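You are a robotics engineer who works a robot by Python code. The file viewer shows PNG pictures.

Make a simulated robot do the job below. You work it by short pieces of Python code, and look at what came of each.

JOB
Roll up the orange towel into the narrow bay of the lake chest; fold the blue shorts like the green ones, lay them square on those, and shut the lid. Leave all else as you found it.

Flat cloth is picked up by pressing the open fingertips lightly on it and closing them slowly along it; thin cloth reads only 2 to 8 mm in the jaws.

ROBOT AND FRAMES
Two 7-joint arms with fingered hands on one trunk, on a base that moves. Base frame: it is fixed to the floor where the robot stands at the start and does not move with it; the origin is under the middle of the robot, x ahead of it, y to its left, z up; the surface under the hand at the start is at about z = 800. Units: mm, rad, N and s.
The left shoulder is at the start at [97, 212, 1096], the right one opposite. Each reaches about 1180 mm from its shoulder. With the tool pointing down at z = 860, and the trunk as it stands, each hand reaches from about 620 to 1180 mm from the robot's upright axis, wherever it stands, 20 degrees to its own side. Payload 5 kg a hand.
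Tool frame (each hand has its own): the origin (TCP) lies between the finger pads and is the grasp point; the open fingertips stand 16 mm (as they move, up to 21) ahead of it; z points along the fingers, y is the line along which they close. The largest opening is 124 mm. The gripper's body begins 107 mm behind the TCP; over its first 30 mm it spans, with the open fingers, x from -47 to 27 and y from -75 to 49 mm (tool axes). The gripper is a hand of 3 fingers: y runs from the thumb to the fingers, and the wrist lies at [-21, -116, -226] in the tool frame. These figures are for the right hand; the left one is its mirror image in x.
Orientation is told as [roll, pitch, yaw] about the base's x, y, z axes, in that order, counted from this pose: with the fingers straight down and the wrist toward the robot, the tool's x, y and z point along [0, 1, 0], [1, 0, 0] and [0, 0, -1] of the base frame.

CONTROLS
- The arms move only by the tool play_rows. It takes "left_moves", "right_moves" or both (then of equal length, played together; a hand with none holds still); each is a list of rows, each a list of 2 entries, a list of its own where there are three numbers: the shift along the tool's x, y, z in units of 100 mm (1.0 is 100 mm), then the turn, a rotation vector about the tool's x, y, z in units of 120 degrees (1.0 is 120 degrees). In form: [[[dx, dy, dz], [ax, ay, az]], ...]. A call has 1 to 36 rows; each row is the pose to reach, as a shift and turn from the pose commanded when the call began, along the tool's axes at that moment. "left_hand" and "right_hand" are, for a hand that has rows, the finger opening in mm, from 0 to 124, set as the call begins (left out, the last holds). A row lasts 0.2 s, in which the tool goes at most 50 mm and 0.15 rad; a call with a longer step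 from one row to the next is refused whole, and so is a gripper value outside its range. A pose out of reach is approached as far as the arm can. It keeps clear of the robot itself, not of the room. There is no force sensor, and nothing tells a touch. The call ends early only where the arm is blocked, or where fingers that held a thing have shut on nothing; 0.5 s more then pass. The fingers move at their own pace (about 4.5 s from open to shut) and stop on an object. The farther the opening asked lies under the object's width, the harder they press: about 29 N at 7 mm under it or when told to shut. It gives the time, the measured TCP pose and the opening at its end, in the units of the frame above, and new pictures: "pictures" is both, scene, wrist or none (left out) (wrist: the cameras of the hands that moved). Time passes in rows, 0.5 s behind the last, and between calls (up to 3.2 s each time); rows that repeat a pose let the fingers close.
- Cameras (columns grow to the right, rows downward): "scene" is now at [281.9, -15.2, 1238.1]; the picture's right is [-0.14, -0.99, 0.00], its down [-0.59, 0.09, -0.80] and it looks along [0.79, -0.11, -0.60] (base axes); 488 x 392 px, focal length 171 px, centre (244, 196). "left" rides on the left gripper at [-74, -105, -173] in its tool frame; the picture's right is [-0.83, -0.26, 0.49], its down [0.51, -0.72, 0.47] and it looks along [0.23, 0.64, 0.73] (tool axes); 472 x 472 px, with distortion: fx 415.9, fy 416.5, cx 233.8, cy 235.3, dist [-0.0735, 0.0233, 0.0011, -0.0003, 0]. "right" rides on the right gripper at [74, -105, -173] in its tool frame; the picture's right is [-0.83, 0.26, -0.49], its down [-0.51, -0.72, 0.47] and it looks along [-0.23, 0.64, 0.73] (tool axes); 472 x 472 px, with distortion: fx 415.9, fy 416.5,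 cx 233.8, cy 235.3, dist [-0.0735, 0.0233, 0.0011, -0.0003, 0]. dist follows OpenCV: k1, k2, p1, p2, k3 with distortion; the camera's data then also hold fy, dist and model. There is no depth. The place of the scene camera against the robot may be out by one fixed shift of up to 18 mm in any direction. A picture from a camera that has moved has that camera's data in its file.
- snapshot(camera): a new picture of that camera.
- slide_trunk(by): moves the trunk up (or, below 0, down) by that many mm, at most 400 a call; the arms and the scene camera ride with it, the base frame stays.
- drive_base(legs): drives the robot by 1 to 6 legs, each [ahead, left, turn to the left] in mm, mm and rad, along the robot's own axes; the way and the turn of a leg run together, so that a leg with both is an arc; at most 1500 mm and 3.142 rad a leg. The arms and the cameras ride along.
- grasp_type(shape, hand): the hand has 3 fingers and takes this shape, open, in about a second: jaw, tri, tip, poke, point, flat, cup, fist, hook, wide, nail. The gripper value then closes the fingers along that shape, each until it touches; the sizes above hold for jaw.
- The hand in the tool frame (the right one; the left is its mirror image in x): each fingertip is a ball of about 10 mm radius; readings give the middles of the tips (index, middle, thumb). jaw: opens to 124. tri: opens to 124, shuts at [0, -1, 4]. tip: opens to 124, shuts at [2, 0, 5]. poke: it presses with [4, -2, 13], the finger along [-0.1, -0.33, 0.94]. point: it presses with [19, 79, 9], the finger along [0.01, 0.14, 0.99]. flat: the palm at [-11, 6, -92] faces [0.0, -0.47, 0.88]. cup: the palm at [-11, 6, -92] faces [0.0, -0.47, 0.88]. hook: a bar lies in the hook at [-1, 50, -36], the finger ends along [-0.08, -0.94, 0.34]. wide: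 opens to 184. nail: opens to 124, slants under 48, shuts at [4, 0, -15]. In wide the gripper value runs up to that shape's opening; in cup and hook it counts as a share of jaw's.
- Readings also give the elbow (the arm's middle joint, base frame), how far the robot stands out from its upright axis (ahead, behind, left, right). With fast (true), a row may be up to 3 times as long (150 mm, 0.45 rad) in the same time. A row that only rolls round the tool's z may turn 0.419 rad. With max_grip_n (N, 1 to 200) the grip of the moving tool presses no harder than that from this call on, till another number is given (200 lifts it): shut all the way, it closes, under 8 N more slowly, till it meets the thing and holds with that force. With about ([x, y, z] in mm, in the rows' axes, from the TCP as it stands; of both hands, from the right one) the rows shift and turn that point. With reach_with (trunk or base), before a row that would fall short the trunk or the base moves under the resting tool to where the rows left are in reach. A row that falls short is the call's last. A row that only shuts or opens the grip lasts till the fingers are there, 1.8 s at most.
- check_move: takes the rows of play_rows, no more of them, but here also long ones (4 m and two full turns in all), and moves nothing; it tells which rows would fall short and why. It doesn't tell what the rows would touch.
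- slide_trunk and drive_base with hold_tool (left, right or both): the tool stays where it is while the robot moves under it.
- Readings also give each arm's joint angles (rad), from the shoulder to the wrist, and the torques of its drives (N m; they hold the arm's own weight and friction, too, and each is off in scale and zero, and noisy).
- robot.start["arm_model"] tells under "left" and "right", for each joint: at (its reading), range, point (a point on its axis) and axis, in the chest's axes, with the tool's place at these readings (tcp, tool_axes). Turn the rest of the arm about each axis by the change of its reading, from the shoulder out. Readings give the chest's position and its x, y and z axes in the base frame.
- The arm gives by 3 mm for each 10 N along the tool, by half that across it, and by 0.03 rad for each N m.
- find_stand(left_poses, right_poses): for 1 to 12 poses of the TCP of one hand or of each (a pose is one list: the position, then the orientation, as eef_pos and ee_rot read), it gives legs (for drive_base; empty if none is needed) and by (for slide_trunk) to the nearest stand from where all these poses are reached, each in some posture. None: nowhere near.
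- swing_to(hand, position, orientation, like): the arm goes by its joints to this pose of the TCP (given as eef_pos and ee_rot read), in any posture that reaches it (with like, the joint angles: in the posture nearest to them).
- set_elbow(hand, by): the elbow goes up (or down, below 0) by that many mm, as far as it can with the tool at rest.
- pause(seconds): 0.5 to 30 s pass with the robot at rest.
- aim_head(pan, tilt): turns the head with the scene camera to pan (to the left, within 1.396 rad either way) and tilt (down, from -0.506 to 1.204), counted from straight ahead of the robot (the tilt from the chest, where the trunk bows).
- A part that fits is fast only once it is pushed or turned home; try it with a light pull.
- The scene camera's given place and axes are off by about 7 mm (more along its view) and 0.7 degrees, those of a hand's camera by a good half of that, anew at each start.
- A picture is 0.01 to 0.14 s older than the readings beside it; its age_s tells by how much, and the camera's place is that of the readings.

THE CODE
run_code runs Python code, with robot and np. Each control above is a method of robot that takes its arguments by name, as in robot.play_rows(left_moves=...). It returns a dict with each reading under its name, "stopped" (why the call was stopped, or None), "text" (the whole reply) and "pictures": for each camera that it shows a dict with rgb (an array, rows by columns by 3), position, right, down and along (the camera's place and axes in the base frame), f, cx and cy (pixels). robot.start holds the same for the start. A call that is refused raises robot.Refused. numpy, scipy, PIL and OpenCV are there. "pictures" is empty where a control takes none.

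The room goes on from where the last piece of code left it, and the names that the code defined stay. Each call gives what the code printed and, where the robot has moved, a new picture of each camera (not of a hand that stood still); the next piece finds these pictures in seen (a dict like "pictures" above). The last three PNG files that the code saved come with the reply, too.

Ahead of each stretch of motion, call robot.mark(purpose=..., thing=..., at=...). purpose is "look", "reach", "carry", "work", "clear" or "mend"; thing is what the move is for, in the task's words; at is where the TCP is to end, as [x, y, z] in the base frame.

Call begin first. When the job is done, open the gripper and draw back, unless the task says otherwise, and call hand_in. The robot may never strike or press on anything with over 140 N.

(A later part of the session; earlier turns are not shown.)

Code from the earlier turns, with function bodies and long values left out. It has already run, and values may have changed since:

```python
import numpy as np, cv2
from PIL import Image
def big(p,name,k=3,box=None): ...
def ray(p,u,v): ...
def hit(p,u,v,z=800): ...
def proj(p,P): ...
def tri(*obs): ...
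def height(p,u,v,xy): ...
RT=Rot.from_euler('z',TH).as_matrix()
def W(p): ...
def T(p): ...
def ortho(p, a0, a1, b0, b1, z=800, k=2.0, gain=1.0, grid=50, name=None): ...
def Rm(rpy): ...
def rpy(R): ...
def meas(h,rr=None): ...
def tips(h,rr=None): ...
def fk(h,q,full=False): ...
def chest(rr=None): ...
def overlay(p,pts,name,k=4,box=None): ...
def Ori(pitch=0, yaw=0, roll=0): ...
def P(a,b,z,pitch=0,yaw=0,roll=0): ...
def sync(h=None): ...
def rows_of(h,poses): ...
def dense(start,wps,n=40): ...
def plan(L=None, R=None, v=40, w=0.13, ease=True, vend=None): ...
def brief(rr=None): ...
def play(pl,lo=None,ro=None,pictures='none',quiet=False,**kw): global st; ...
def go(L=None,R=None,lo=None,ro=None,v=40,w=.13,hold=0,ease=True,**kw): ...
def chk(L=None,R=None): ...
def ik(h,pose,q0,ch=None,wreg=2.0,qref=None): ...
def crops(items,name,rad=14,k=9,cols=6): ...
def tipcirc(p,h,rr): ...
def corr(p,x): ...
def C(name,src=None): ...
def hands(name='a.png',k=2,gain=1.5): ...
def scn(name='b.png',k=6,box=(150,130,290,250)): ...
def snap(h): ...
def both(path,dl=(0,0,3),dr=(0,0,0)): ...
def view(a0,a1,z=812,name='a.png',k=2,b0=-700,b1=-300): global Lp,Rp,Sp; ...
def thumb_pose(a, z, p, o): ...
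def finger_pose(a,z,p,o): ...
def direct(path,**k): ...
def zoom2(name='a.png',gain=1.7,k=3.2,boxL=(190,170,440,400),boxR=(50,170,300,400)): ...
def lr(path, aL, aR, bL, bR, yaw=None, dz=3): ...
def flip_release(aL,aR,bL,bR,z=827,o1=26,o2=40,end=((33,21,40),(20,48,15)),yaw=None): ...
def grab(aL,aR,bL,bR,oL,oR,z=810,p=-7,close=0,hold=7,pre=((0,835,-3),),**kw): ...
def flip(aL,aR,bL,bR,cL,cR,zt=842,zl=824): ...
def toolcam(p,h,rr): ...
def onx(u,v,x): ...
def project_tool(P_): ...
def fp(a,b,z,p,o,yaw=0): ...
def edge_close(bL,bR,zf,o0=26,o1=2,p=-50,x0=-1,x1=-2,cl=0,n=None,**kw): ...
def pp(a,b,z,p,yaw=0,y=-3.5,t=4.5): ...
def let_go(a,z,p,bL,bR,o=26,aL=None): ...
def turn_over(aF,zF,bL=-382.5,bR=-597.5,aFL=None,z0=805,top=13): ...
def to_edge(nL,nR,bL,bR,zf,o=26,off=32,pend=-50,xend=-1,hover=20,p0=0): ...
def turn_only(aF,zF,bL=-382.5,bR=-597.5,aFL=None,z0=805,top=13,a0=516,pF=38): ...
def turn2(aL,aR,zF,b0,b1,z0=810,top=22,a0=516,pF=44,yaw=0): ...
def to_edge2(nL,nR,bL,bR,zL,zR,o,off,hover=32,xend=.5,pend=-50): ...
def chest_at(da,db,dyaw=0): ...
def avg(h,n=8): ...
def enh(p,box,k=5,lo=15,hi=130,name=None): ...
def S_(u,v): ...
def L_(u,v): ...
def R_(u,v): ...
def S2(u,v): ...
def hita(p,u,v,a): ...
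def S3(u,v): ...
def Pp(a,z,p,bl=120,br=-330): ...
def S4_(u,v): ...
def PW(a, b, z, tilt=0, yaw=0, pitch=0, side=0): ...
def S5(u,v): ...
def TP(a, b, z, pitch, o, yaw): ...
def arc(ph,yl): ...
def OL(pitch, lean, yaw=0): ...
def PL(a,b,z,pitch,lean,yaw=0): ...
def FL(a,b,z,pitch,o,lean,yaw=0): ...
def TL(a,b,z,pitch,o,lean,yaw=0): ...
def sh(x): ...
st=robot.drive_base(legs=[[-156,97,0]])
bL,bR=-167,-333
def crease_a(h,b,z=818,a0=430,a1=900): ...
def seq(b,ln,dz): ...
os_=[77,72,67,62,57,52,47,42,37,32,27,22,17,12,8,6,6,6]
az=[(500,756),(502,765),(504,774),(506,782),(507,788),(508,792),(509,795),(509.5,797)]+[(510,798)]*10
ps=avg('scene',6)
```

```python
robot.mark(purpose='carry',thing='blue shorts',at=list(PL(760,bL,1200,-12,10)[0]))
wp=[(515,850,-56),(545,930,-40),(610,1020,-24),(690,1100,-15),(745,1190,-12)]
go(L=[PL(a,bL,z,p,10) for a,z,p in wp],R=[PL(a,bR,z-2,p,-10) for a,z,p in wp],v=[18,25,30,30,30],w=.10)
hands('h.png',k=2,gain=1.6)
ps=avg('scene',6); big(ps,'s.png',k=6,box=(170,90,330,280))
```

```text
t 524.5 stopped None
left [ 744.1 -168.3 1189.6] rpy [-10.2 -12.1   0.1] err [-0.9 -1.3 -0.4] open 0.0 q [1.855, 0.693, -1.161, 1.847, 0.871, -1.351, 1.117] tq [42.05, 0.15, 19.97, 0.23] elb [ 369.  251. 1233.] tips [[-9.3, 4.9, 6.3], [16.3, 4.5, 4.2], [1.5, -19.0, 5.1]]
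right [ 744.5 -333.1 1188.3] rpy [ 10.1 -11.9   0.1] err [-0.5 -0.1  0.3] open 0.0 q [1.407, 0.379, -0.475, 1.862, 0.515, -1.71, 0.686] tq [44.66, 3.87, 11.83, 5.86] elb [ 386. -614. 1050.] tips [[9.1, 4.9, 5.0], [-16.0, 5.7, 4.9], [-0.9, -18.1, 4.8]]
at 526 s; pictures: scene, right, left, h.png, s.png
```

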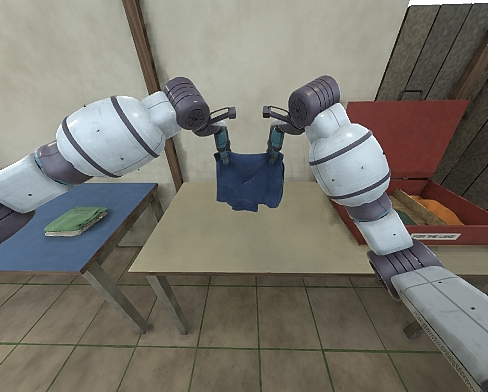

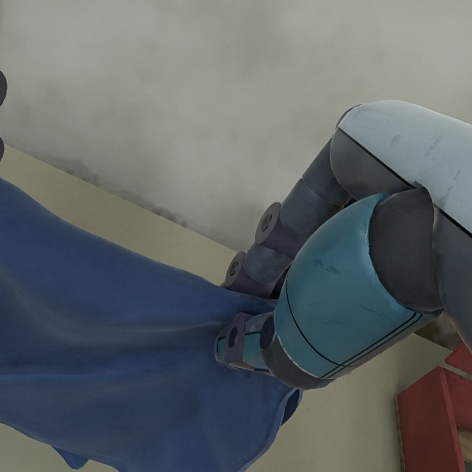

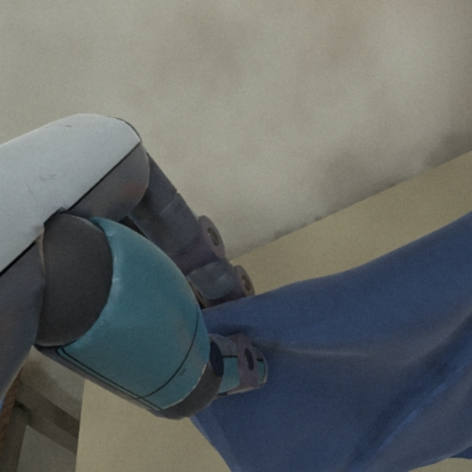

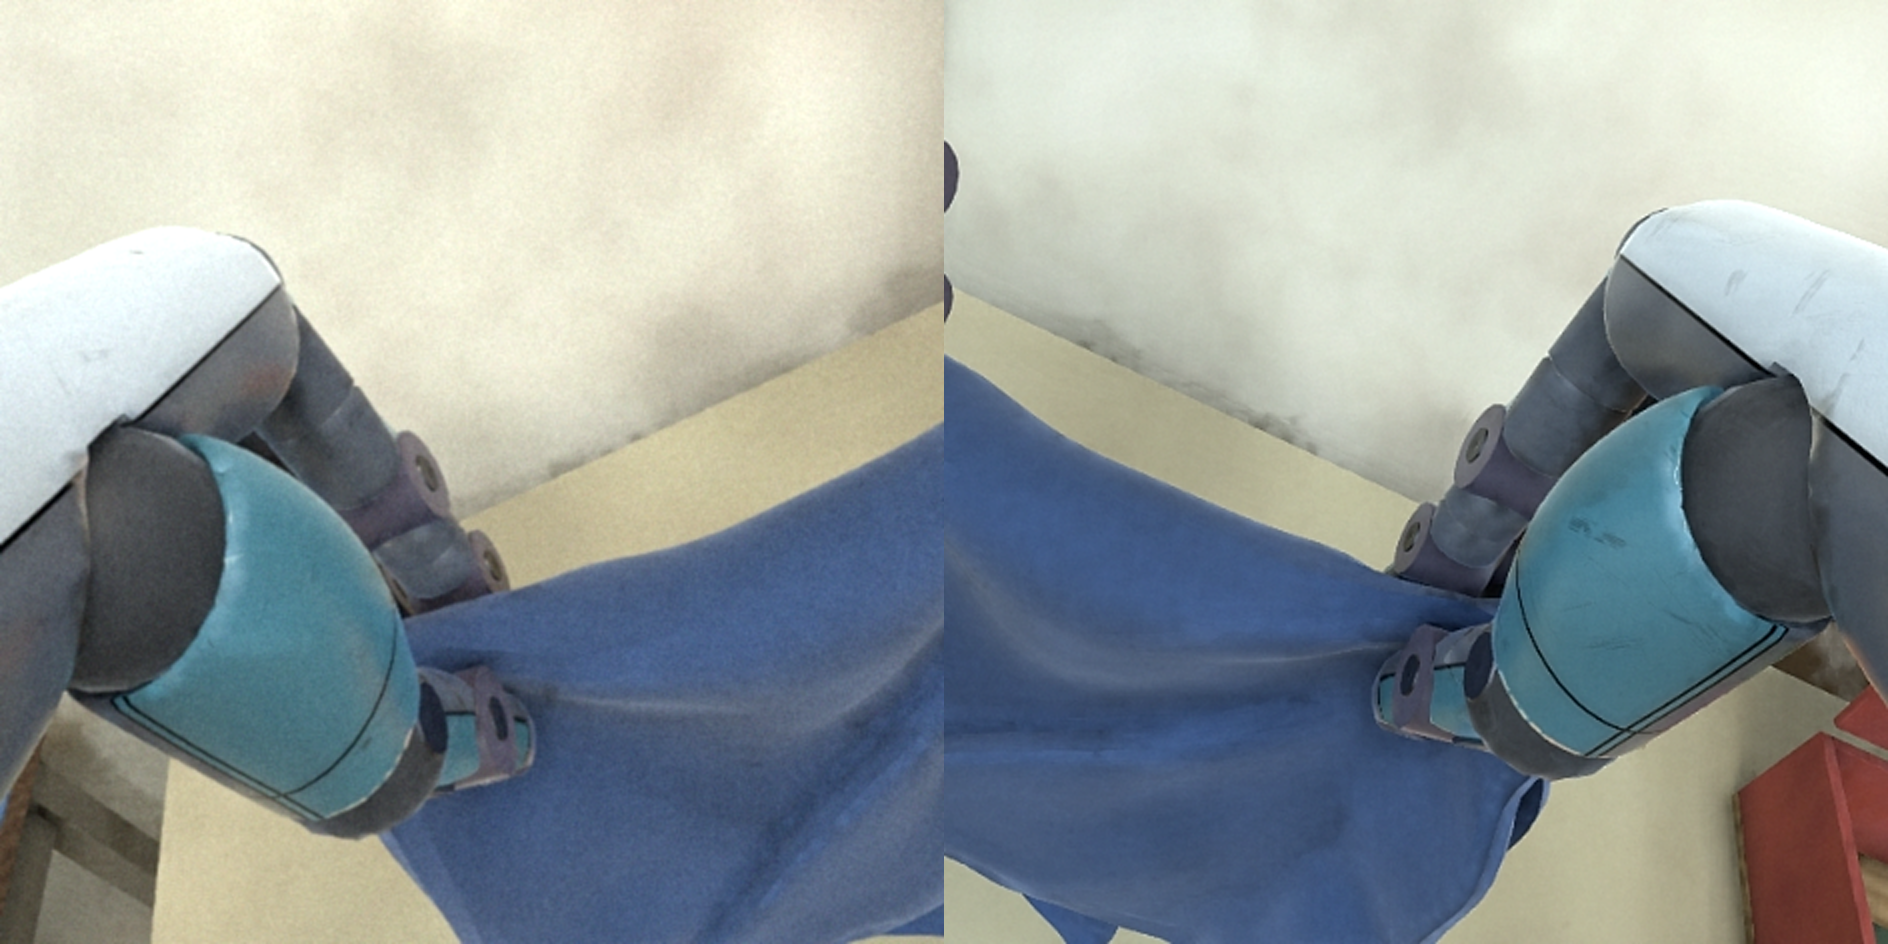

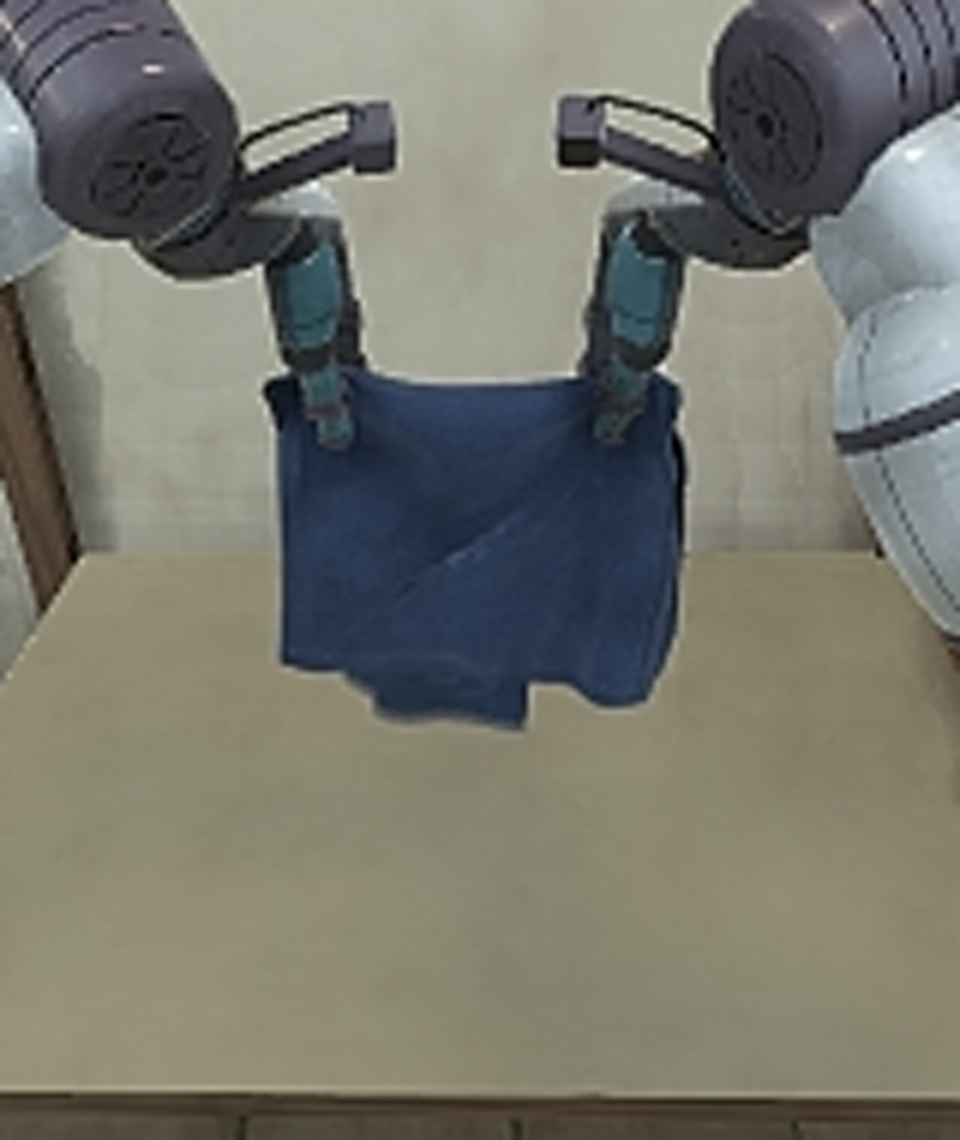

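```python
def spx(x,y,box=(170,90),k=6): return box[0]+(x+.5)/k-.5, box[1]+(y+.5)/k-.5
for nm,(x,y) in dict(TLc=(265,385),TRc=(682,385),hemL=(283,662),hemR=(645,703),waL=(378,715),waR=(525,728),thL=(337,437),thR=(612,432),mid=(480,385)).items():
    print(nm,[hita(ps,*spx(x,y),a).round(0).tolist() for a in (740,765)])
def vortho(p,a,b0,b1,z0,z1,k=2.5,gain=1.5,grid=50,name=None):
    H=int((z1-z0)*k);Wd=int((b1-b0)*k)
    Z,B=np.meshgrid(z1-(np.arange(H)+.5)/k,b1-(np.arange(Wd)+.5)/k,indexing='ij')
    Pt=np.stack([np.full(Z.size,a),B.ravel(),Z.ravel()],1)@RT.T
    uv=proj(p,Pt); c=(Pt-p['position'])@p['along']; uv[c<=0]=-10
    im=cv2.remap(np.ascontiguousarray(p['rgb']),uv[:,0].reshape(H,Wd).astype('f4'),uv[:,1].reshape(H,Wd).astype('f4'),cv2.INTER_CUBIC)
    im=np.clip(im.astype(float)*gain,0,255).astype('u1'); ov=im.copy()
    for z in range(int(np.ceil(z0/grid))*grid,int(z1)+1,grid): cv2.line(ov,(0,int((z1-z)*k)),(Wd,int((z1-z)*k)),(255,255,255),1)
    for b in range(int(np.ceil(b0/grid))*grid,int(b1)+1,grid): cv2.line(ov,(int((b1-b)*k),0),(int((b1-b)*k),H),(255,255,255),1)
    im=cv2.addWeighted(ov,.22,im,.78,0)
    for z in range(int(np.ceil(z0/grid))*grid,int(z1)+1,grid): cv2.putText(im,str(z),(2,int((z1-z)*k)-2),0,.45,(255,255,0),1)
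    for b in range(int(np.ceil(b0/grid))*grid,int(b1)+1,grid): cv2.putText(im,str(b),(int((b1-b)*k)+2,12),0,.4,(255,255,0),1)
    if name: Image.fromarray(im).save(name)
    return im
ps=avg('scene',12)
vortho(ps,750,-420,-80,900,1260,gain=1.8,name='v.png')
print(st['stands out'])
# arm postures at the chest for several stands
for (ra,rb) in ((-80,-900),(0,-900),(60,-900),(0,-850),(60,-850)):
    ch=chest_at(ra+80,rb+245.5)
    qs={h:np.array(st[h+'_joint angles']) for h in ('left','right')}
    out=[]
    for a,z,p in ((970,1090,-8),(870,990,-15),(775,897,-22)):
        for h,b,ln in (('left',-845,10),('right',-1011,-10)):
            q,e,pts=ik(h,PL(a,b,z,p,ln),qs[h],ch); qs[h]=q
            out.append((h[0],round(e,1),T(pts[3]).round(0).tolist(),round(q[5],2)))
    print(ra,rb,out)
```

```text
TLc [[740.0, -125.0, 1205.0], [765.0, -120.0, 1196.0]]
TRc [[740.0, -376.0, 1202.0], [765.0, -381.0, 1193.0]]
hemL [[740.0, -115.0, 1000.0], [765.0, -109.0, 982.0]]
hemR [[740.0, -376.0, 961.0], [765.0, -382.0, 942.0]]
waL [[740.0, -180.0, 951.0], [765.0, -177.0, 931.0]]
waR [[740.0, -289.0, 938.0], [765.0, -291.0, 918.0]]
thL [[740.0, -166.0, 1171.0], [765.0, -163.0, 1160.0]]
thR [[740.0, -336.0, 1172.0], [765.0, -340.0, 1162.0]]
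mid [[740.0, -255.0, 1203.0], [765.0, -255.0, 1194.0]]
[870.0, 260.0, 580.0, 460.0]
-80 -900 [('l', np.float64(0.0), [446.0, -566.0, 1217.0], np.float64(-1.03)), ('r', np.float64(0.0), [437.0, -1194.0, 1116.0], np.float64(-1.25)), ('l', np.float64(0.0), [389.0, -475.0, 1124.0], np.float64(-1.01)), ('r', np.float64(0.0), [345.0, -1254.0, 982.0], np.float64(-1.2)), ('l', np.float64(0.0), [320.0, -430.0, 1046.0], np.float64(-0.99)), ('r', np.float64(0.0), [233.0, -1287.0, 897.0], np.float64(-1.05))]
0 -900 [('l', np.float64(0.0), [500.0, -497.0, 1203.0], np.float64(-1.13)), ('r', np.float64(0.0), [483.0, -1237.0, 1062.0], np.float64(-1.4)), ('l', np.float64(0.0), [441.0, -430.0, 1124.0], np.float64(-1.11)), ('r', np.float64(0.0), [382.0, -1288.0, 953.0], np.float64(-1.3)), ('l', np.float64(0.0), [376.0, -395.0, 1054.0], np.float64(-1.1)), ('r', np.float64(0.0), [261.0, -1318.0, 884.0], np.float64(-1.12))]
60 -900 [('l', np.float64(0.0), [540.0, -459.0, 1196.0], np.float64(-1.2)), ('r', np.float64(0.0), [519.0, -1262.0, 1033.0], np.float64(-1.5)), ('l', np.float64(0.0), [481.0, -403.0, 1123.0], np.float64(-1.18)), ('r', np.float64(0.0), [411.0, -1309.0, 937.0], np.float64(-1.37)), ('l', np.float64(0.0), [418.0, -375.0, 1057.0], np.float64(-1.18)), ('r', np.float64(0.0), [281.0, -1339.0, 878.0], np.float64(-1.17))]
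0 -850 [('l', np.float64(0.0), [514.0, -481.0, 1205.0], np.float64(-1.15)), ('r', np.float64(0.0), [474.0, -1214.0, 1061.0], np.float64(-1.39)), ('l', np.float64(0.0), [463.0, -415.0, 1123.0], np.float64(-1.15)), ('r', np.float64(0.0), [367.0, -1263.0, 953.0], np.float64(-1.28)), ('l', np.float64(0.0), [404.0, -381.0, 1050.0], np.float64(-1.16)), ('r', np.float64(0.0), [240.0, -1289.0, 886.0], np.float64(-1.08))]
60 -850 [('l', np.float64(0.0), [558.0, -444.0, 1197.0], np.float64(-1.23)), ('r', np.float64(0.0), [506.0, -1240.0, 1033.0], np.float64(-1.48)), ('l', np.float64(0.0), [507.0, -390.0, 1121.0], np.float64(-1.23)), ('r', np.float64(0.0), [392.0, -1285.0, 938.0], np.float64(-1.34)), ('l', np.float64(0.0), [450.0, -363.0, 1051.0], np.float64(-1.25)), ('r', np.float64(0.0), [256.0, -1309.0, 881.0], np.float64(-1.11))]
at 526 s; pictures: v.png
```

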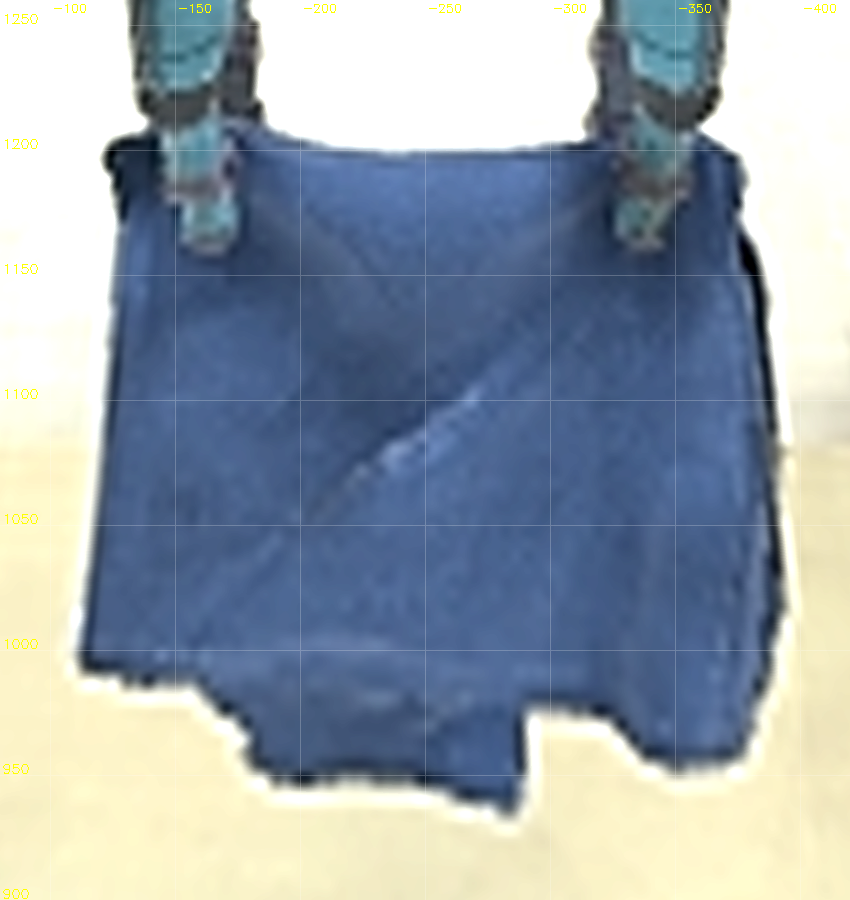

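```python
pl_=avg('left',8); pr_=avg('right',8)
a_=enh(pl_,(150,250,472,472),k=3,lo=10,hi=130); b_=enh(pr_,(0,250,322,472),k=3,lo=10,hi=130)
def drawray(im,p,uv,box,col,lab):
    for a in range(660,841,20):
        X=W(hita(ps,*uv,a)); u,v=proj(p,X)[0]; x,y=int((u-box[0]+.5)*3),int((v-box[1]+.5)*3)
        cv2.circle(im,(x,y),3,col,-1)
        if a%40==20: cv2.putText(im,str(a),(x+4,y),0,.4,col,1)
def vz(b,z): return proj(ps,W([750,b,z]))[0]
a_=np.ascontiguousarray(np.pad(a_,((0,250),(0,0),(0,0)))); b_=np.ascontiguousarray(np.pad(b_,((0,250),(0,0),(0,0))))
for uv,col in ((vz(-287,936),(255,255,0)),(vz(-295,976),(255,0,0)),(vz(-345,953),(0,255,0)),(vz(-113,994),(255,0,255)),(vz(-182,952),(0,255,255)),(vz(-235,1080),(255,255,255))):
    drawray(a_,pl_,uv,(150,250),col,''); drawray(b_,pr_,uv,(0,250),col,'')
Image.fromarray(np.hstack([a_,b_])).save('h.png')
```

```text
at 526 s; pictures: h.png
```

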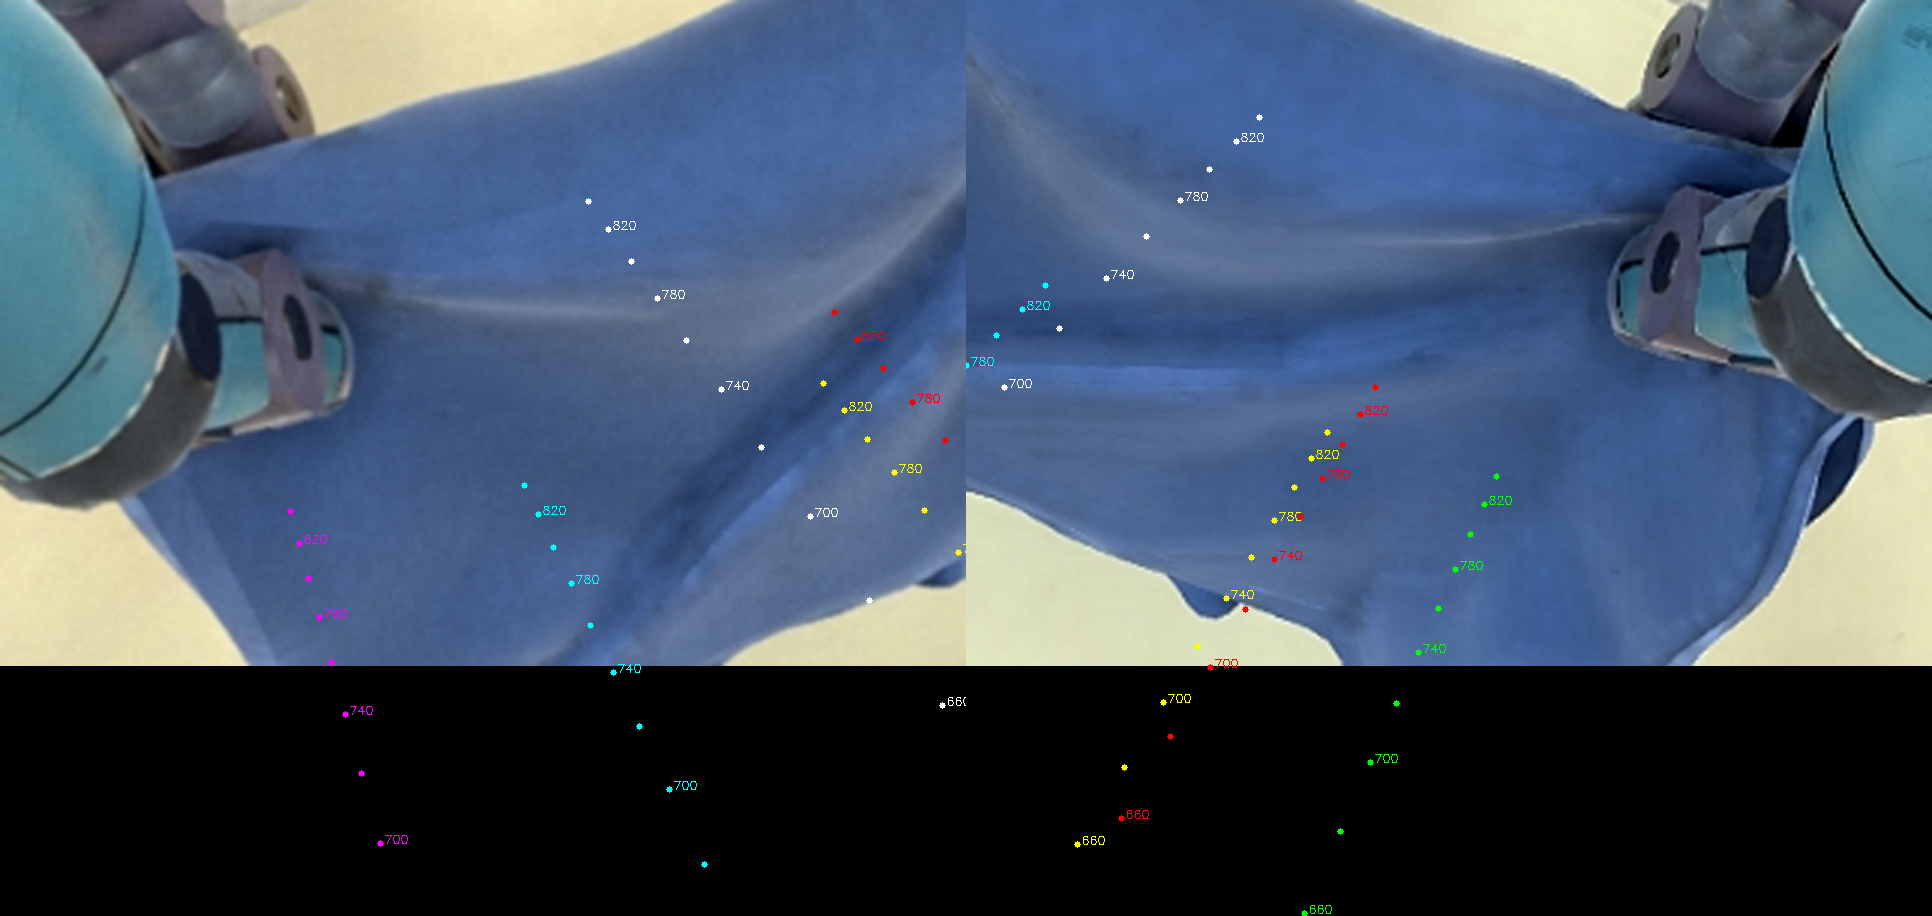

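```python
robot.mark(purpose='carry',thing='blue shorts',at=list(PL(855,-858,1190,-12,10)[0]))
c0={h:meas(h) for h in ('left','right')}
st=robot.drive_base(legs=[[102,-691,0]]); sync(); print(st['stopped'],T(np.array(list(st['robot x, y, heading'][:2])+[0])),st['robot x, y, heading'][2]); brief()
ps=avg('scene',12); big(ps,'s.png',k=5,box=(120,70,400,330))
ortho(ps,620,1120,-1360,-700,z=835,k=2,gain=1.6,name='o.png')
hands('h.png',k=2,gain=1.6)
```

```text
None [  37.46 -915.12    0.  ] -0.12
t 532.7 stopped None
left [ 855.2 -836.6 1189.2] rpy [-10.2 -12.1  -0.1] err [0. 0. 0.] open 0.0 q [1.854, 0.693, -1.161, 1.845, 0.869, -1.349, 1.117] tq [42.48, -0.48, 19.89, -0.39] elb [ 481. -415. 1233.] tips [[-9.3, 4.9, 6.3], [16.3, 4.5, 4.2], [1.5, -19.0, 5.1]]
right [  854.3 -1001.3  1187.7] rpy [ 10.1 -11.9  -0.2] err [0. 0. 0.] open 0.0 q [1.405, 0.379, -0.475, 1.862, 0.513, -1.71, 0.688] tq [45.13, 3.27, 11.8, 5.72] elb [  494. -1281.  1050.] tips [[9.1, 4.9, 5.0], [-16.0, 5.7, 4.9], [-0.9, -18.1, 4.8]]
at 534 s; pictures: scene, right, left, s.png, o.png, h.png
```

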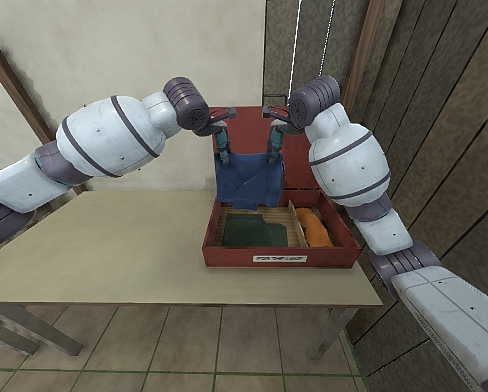

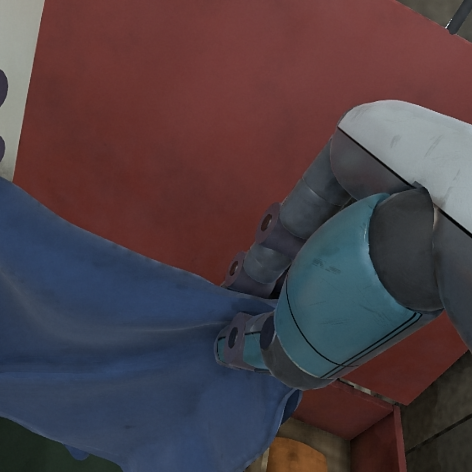

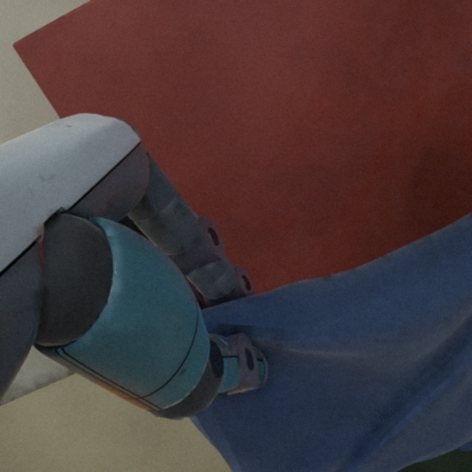

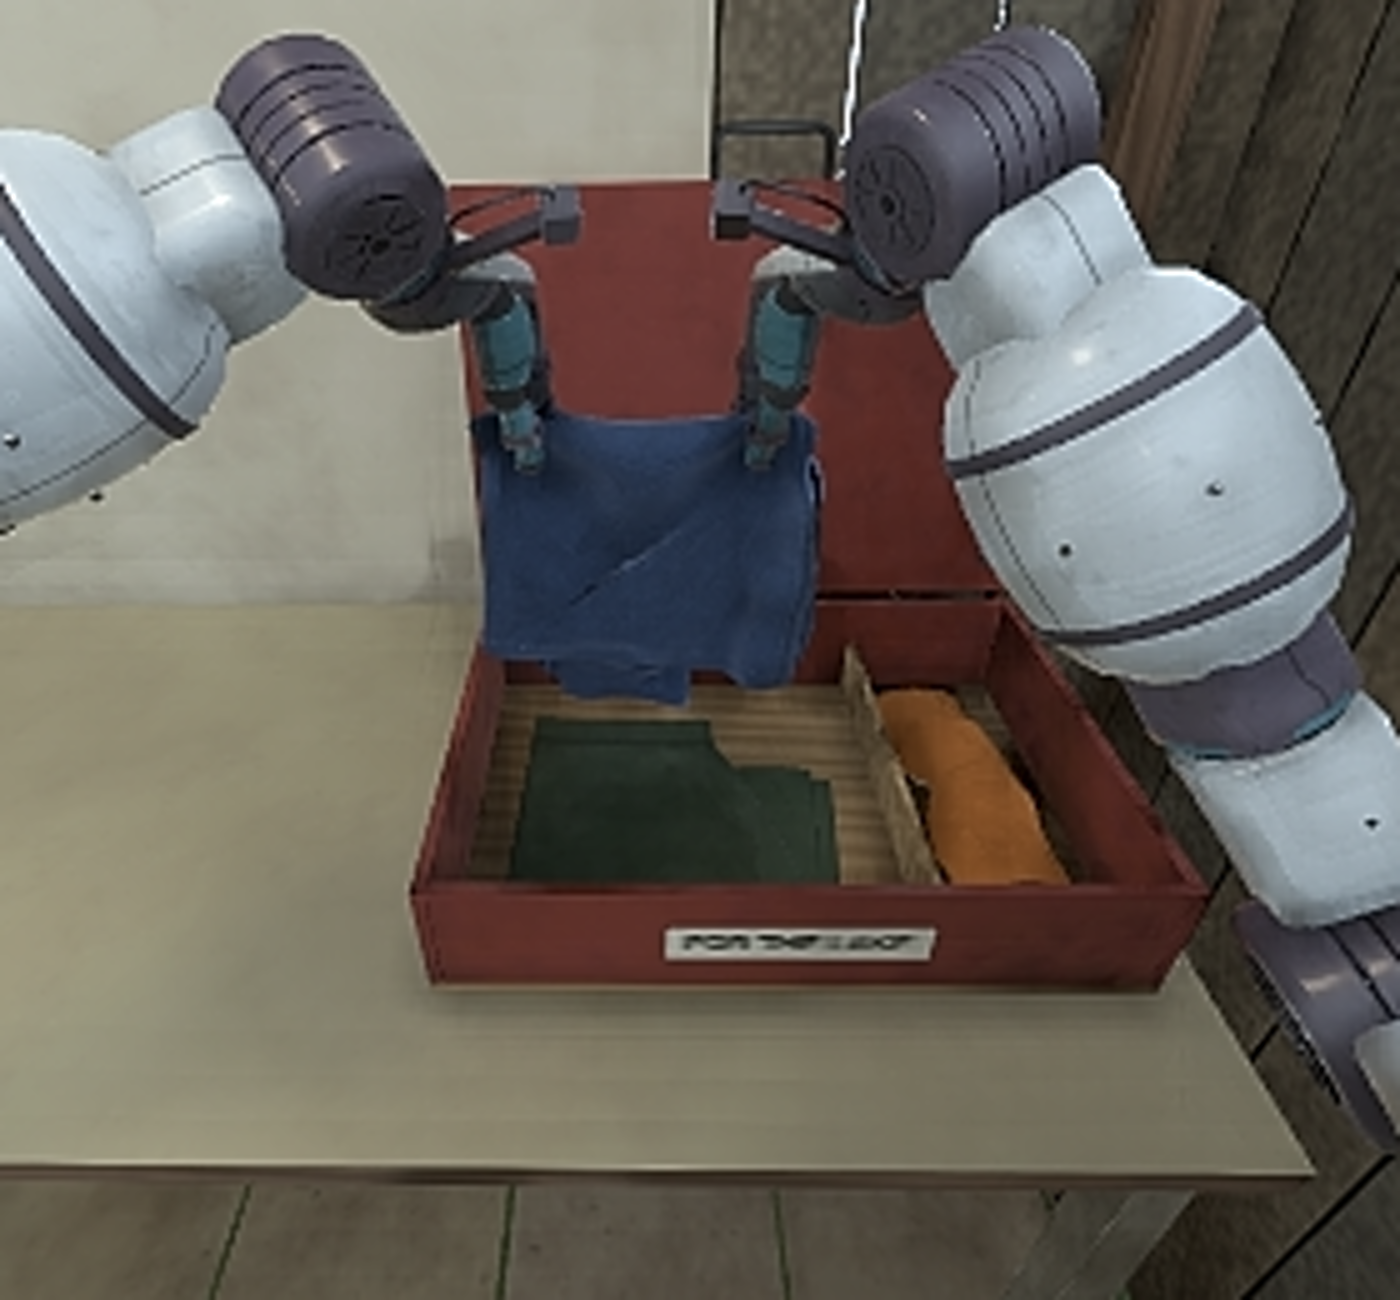

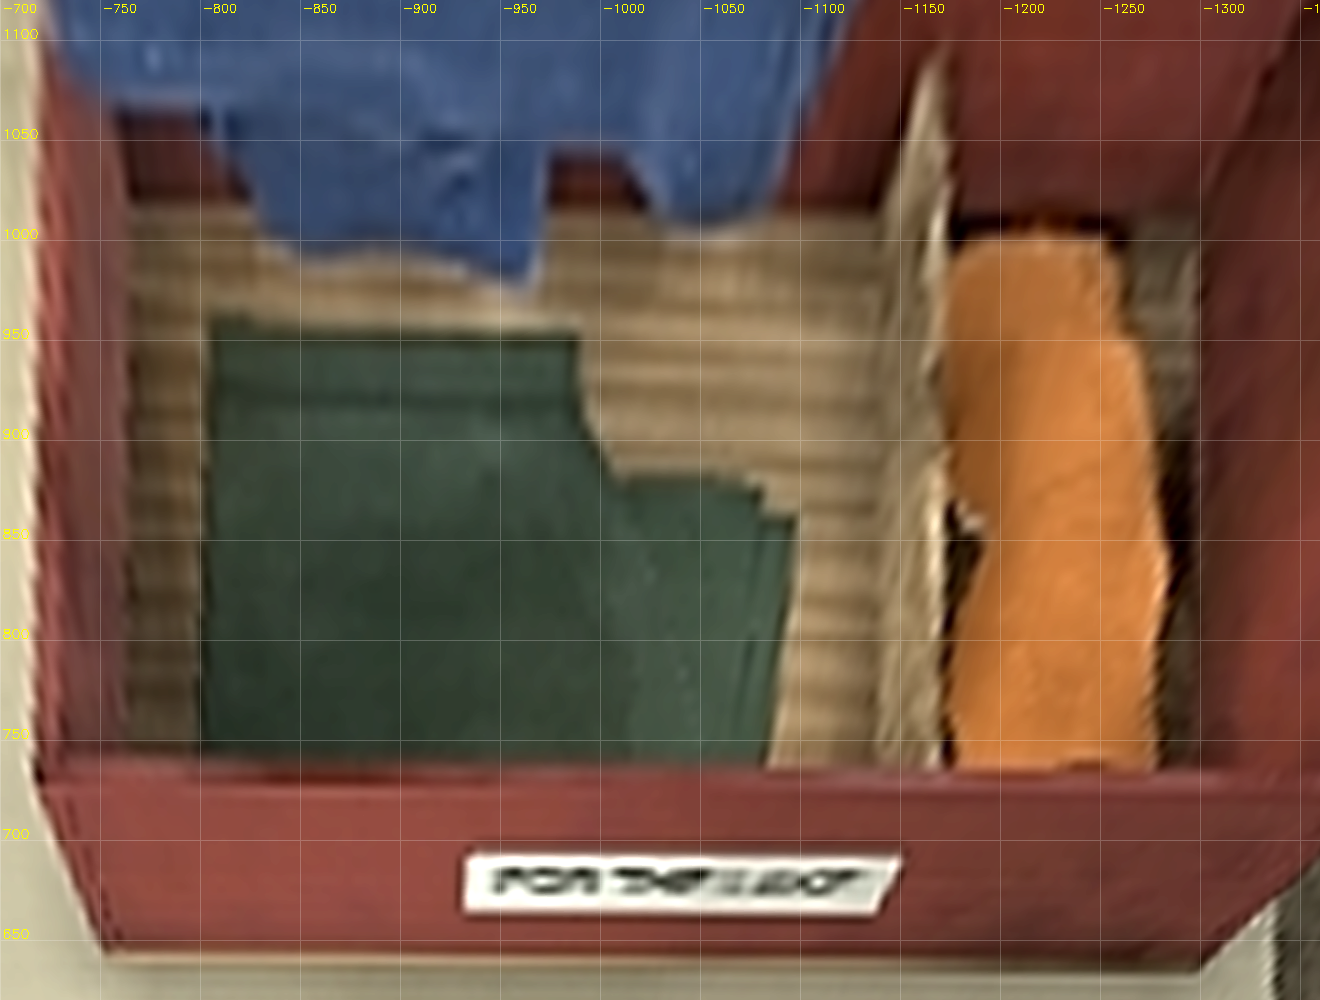

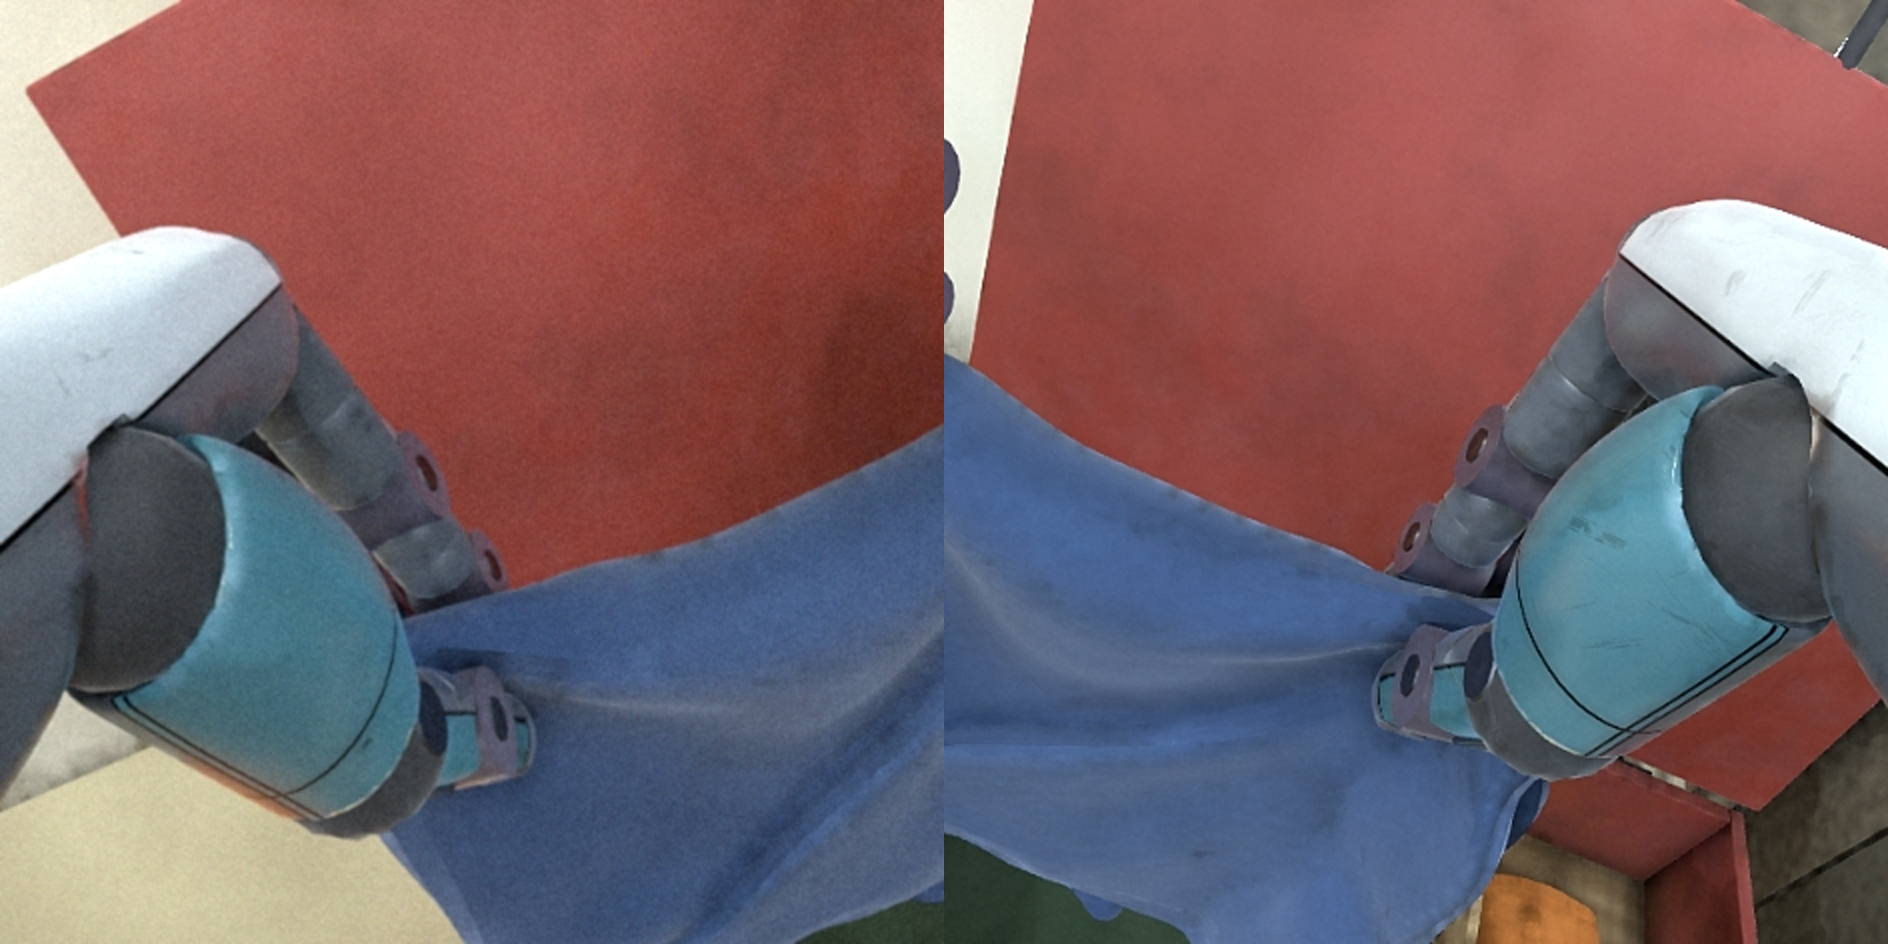

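```python
pr_=avg('right',4); p,R=meas('right')
def toolhit(pc,u,v,x):
    d=R.T@ray(pc,u,v); o=R.T@(np.array(pc['position'])-p); return (o+d*(x-o[0])/d[0]).round(0).tolist()
for uv in [(216,362),(235,369),(272,374),(290,387),(315,389),(335,378),(385,346),(440,312)]:
    print(uv,[toolhit(pr_,*uv,x) for x in (0,8,16)])
o1=ortho(ps,640,1100,-1360,-720,z=910,k=1.5,gain=1.6,grid=50); o2=ortho(ps,640,1100,-1360,-720,z=820,k=1.5,gain=1.6,grid=50)
Image.fromarray(np.hstack([o1,o2])).save('o.png')
```

```text
(216, 362) [[0.0, -26.0, 18.0], [8.0, -36.0, -3.0], [16.0, -45.0, -24.0]]
(235, 369) [[0.0, -37.0, -8.0], [8.0, -45.0, -26.0], [16.0, -53.0, -44.0]]
(272, 374) [[0.0, -47.0, -42.0], [8.0, -54.0, -57.0], [16.0, -62.0, -71.0]]
(290, 387) [[0.0, -55.0, -56.0], [8.0, -62.0, -69.0], [16.0, -68.0, -82.0]]
(315, 389) [[0.0, -59.0, -71.0], [8.0, -65.0, -82.0], [16.0, -71.0, -93.0]]
(335, 378) [[0.0, -58.0, -80.0], [8.0, -64.0, -90.0], [16.0, -70.0, -100.0]]
(385, 346) [[0.0, -53.0, -99.0], [8.0, -59.0, -107.0], [16.0, -66.0, -115.0]]
(440, 312) [[0.0, -49.0, -117.0], [8.0, -56.0, -123.0], [16.0, -63.0, -129.0]]
at 534 s; pictures: o.png
```

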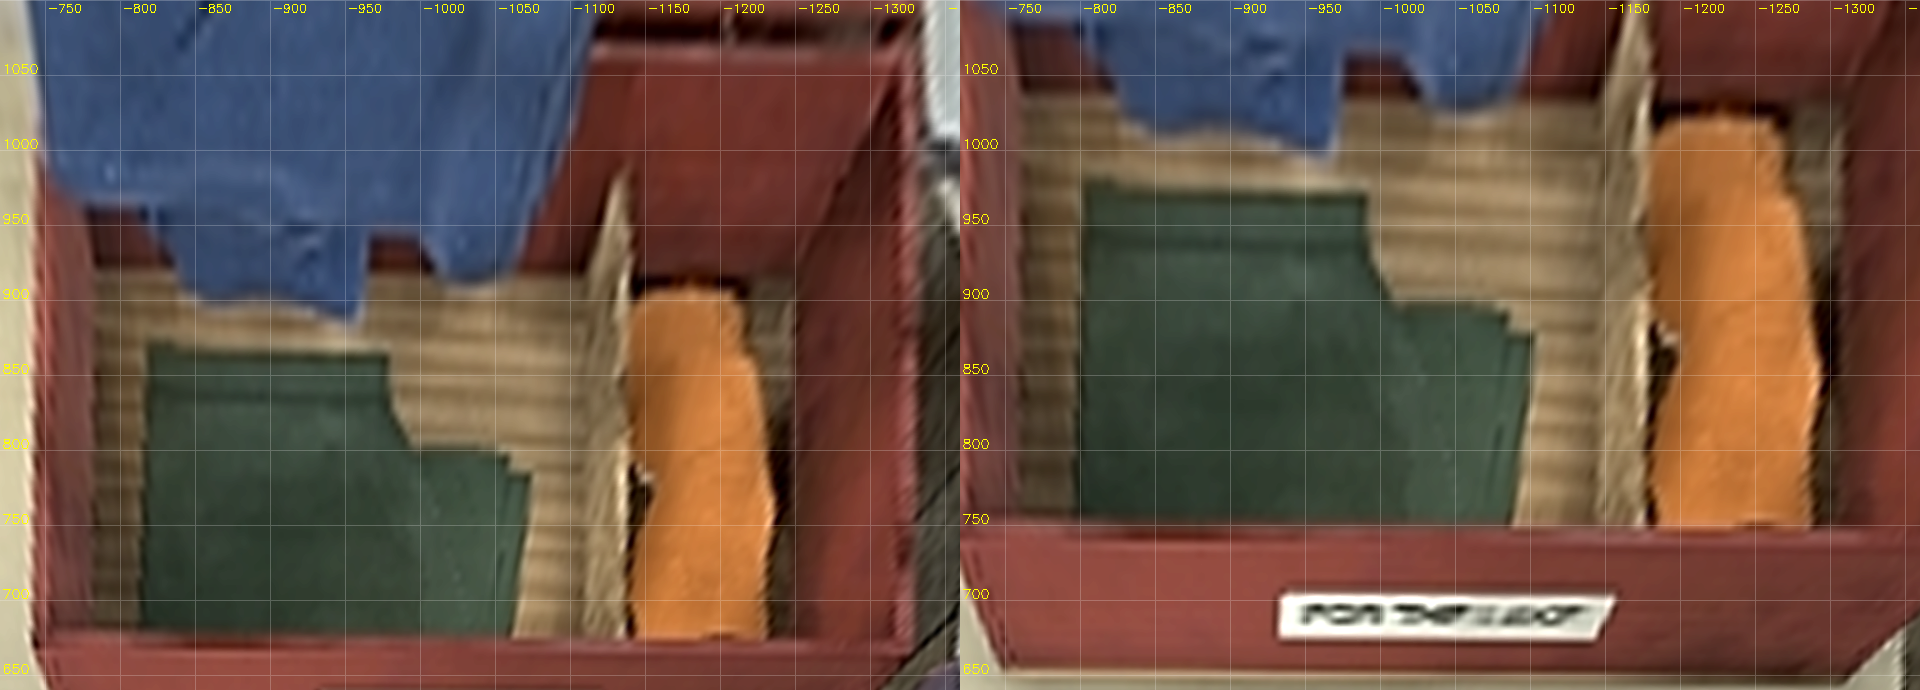

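```python
def LL(a,z,p,db=0):
    b=-853-(a-762)*.033+db
    return PL(a+3.5,b,z,p,10,-2.5),PL(a-3.5,b-167,z-1,p,-10,-2.5)
robot.mark(purpose='carry',thing='blue shorts',at=list(LL(762,892,-17)[0][0]))
wp=[(935,1165,-12),(990,1120,-11),(1002,1088,-11),(994,1062,-12),(928,1022,-15),(865,982,-18)]
S=[LL(*w) for w in wp]
go(L=[s[0] for s in S],R=[s[1] for s in S],v=[28,22,14,16,20,20],w=.1)
ps=avg('scene',12); big(ps,'s.png',k=7,box=(180,110,340,280))
hands('h.png',k=2,gain=1.8)
```

```text
t 538.7 stopped None
left [ 867.7 -856.2  982.5] rpy [-10.  -18.1  -2.5] err [-0.8  0.2  0.5] open 0.0 q [1.55, 0.688, -1.25, 1.843, 0.459, -1.08, 1.227] tq [41.23, 2.18, 19.45, 4.81] elb [ 453. -419. 1114.] tips [[-9.3, 4.9, 6.3], [16.3, 4.5, 4.2], [1.5, -19.0, 5.1]]
right [  860.7 -1022.7   981. ] rpy [ 10.2 -17.8  -2.8] err [-0.8  0.7  0. ] open 0.0 q [1.04, 0.457, -0.515, 1.899, 0.279, -1.309, 0.73] tq [38.96, 5.79, 11.96, 9.6] elb [  380. -1315.   934.] tips [[9.1, 4.9, 5.0], [-16.0, 5.7, 4.9], [-0.9, -18.1, 4.8]]
at 539 s; pictures: scene, right, left, s.png, h.png
```

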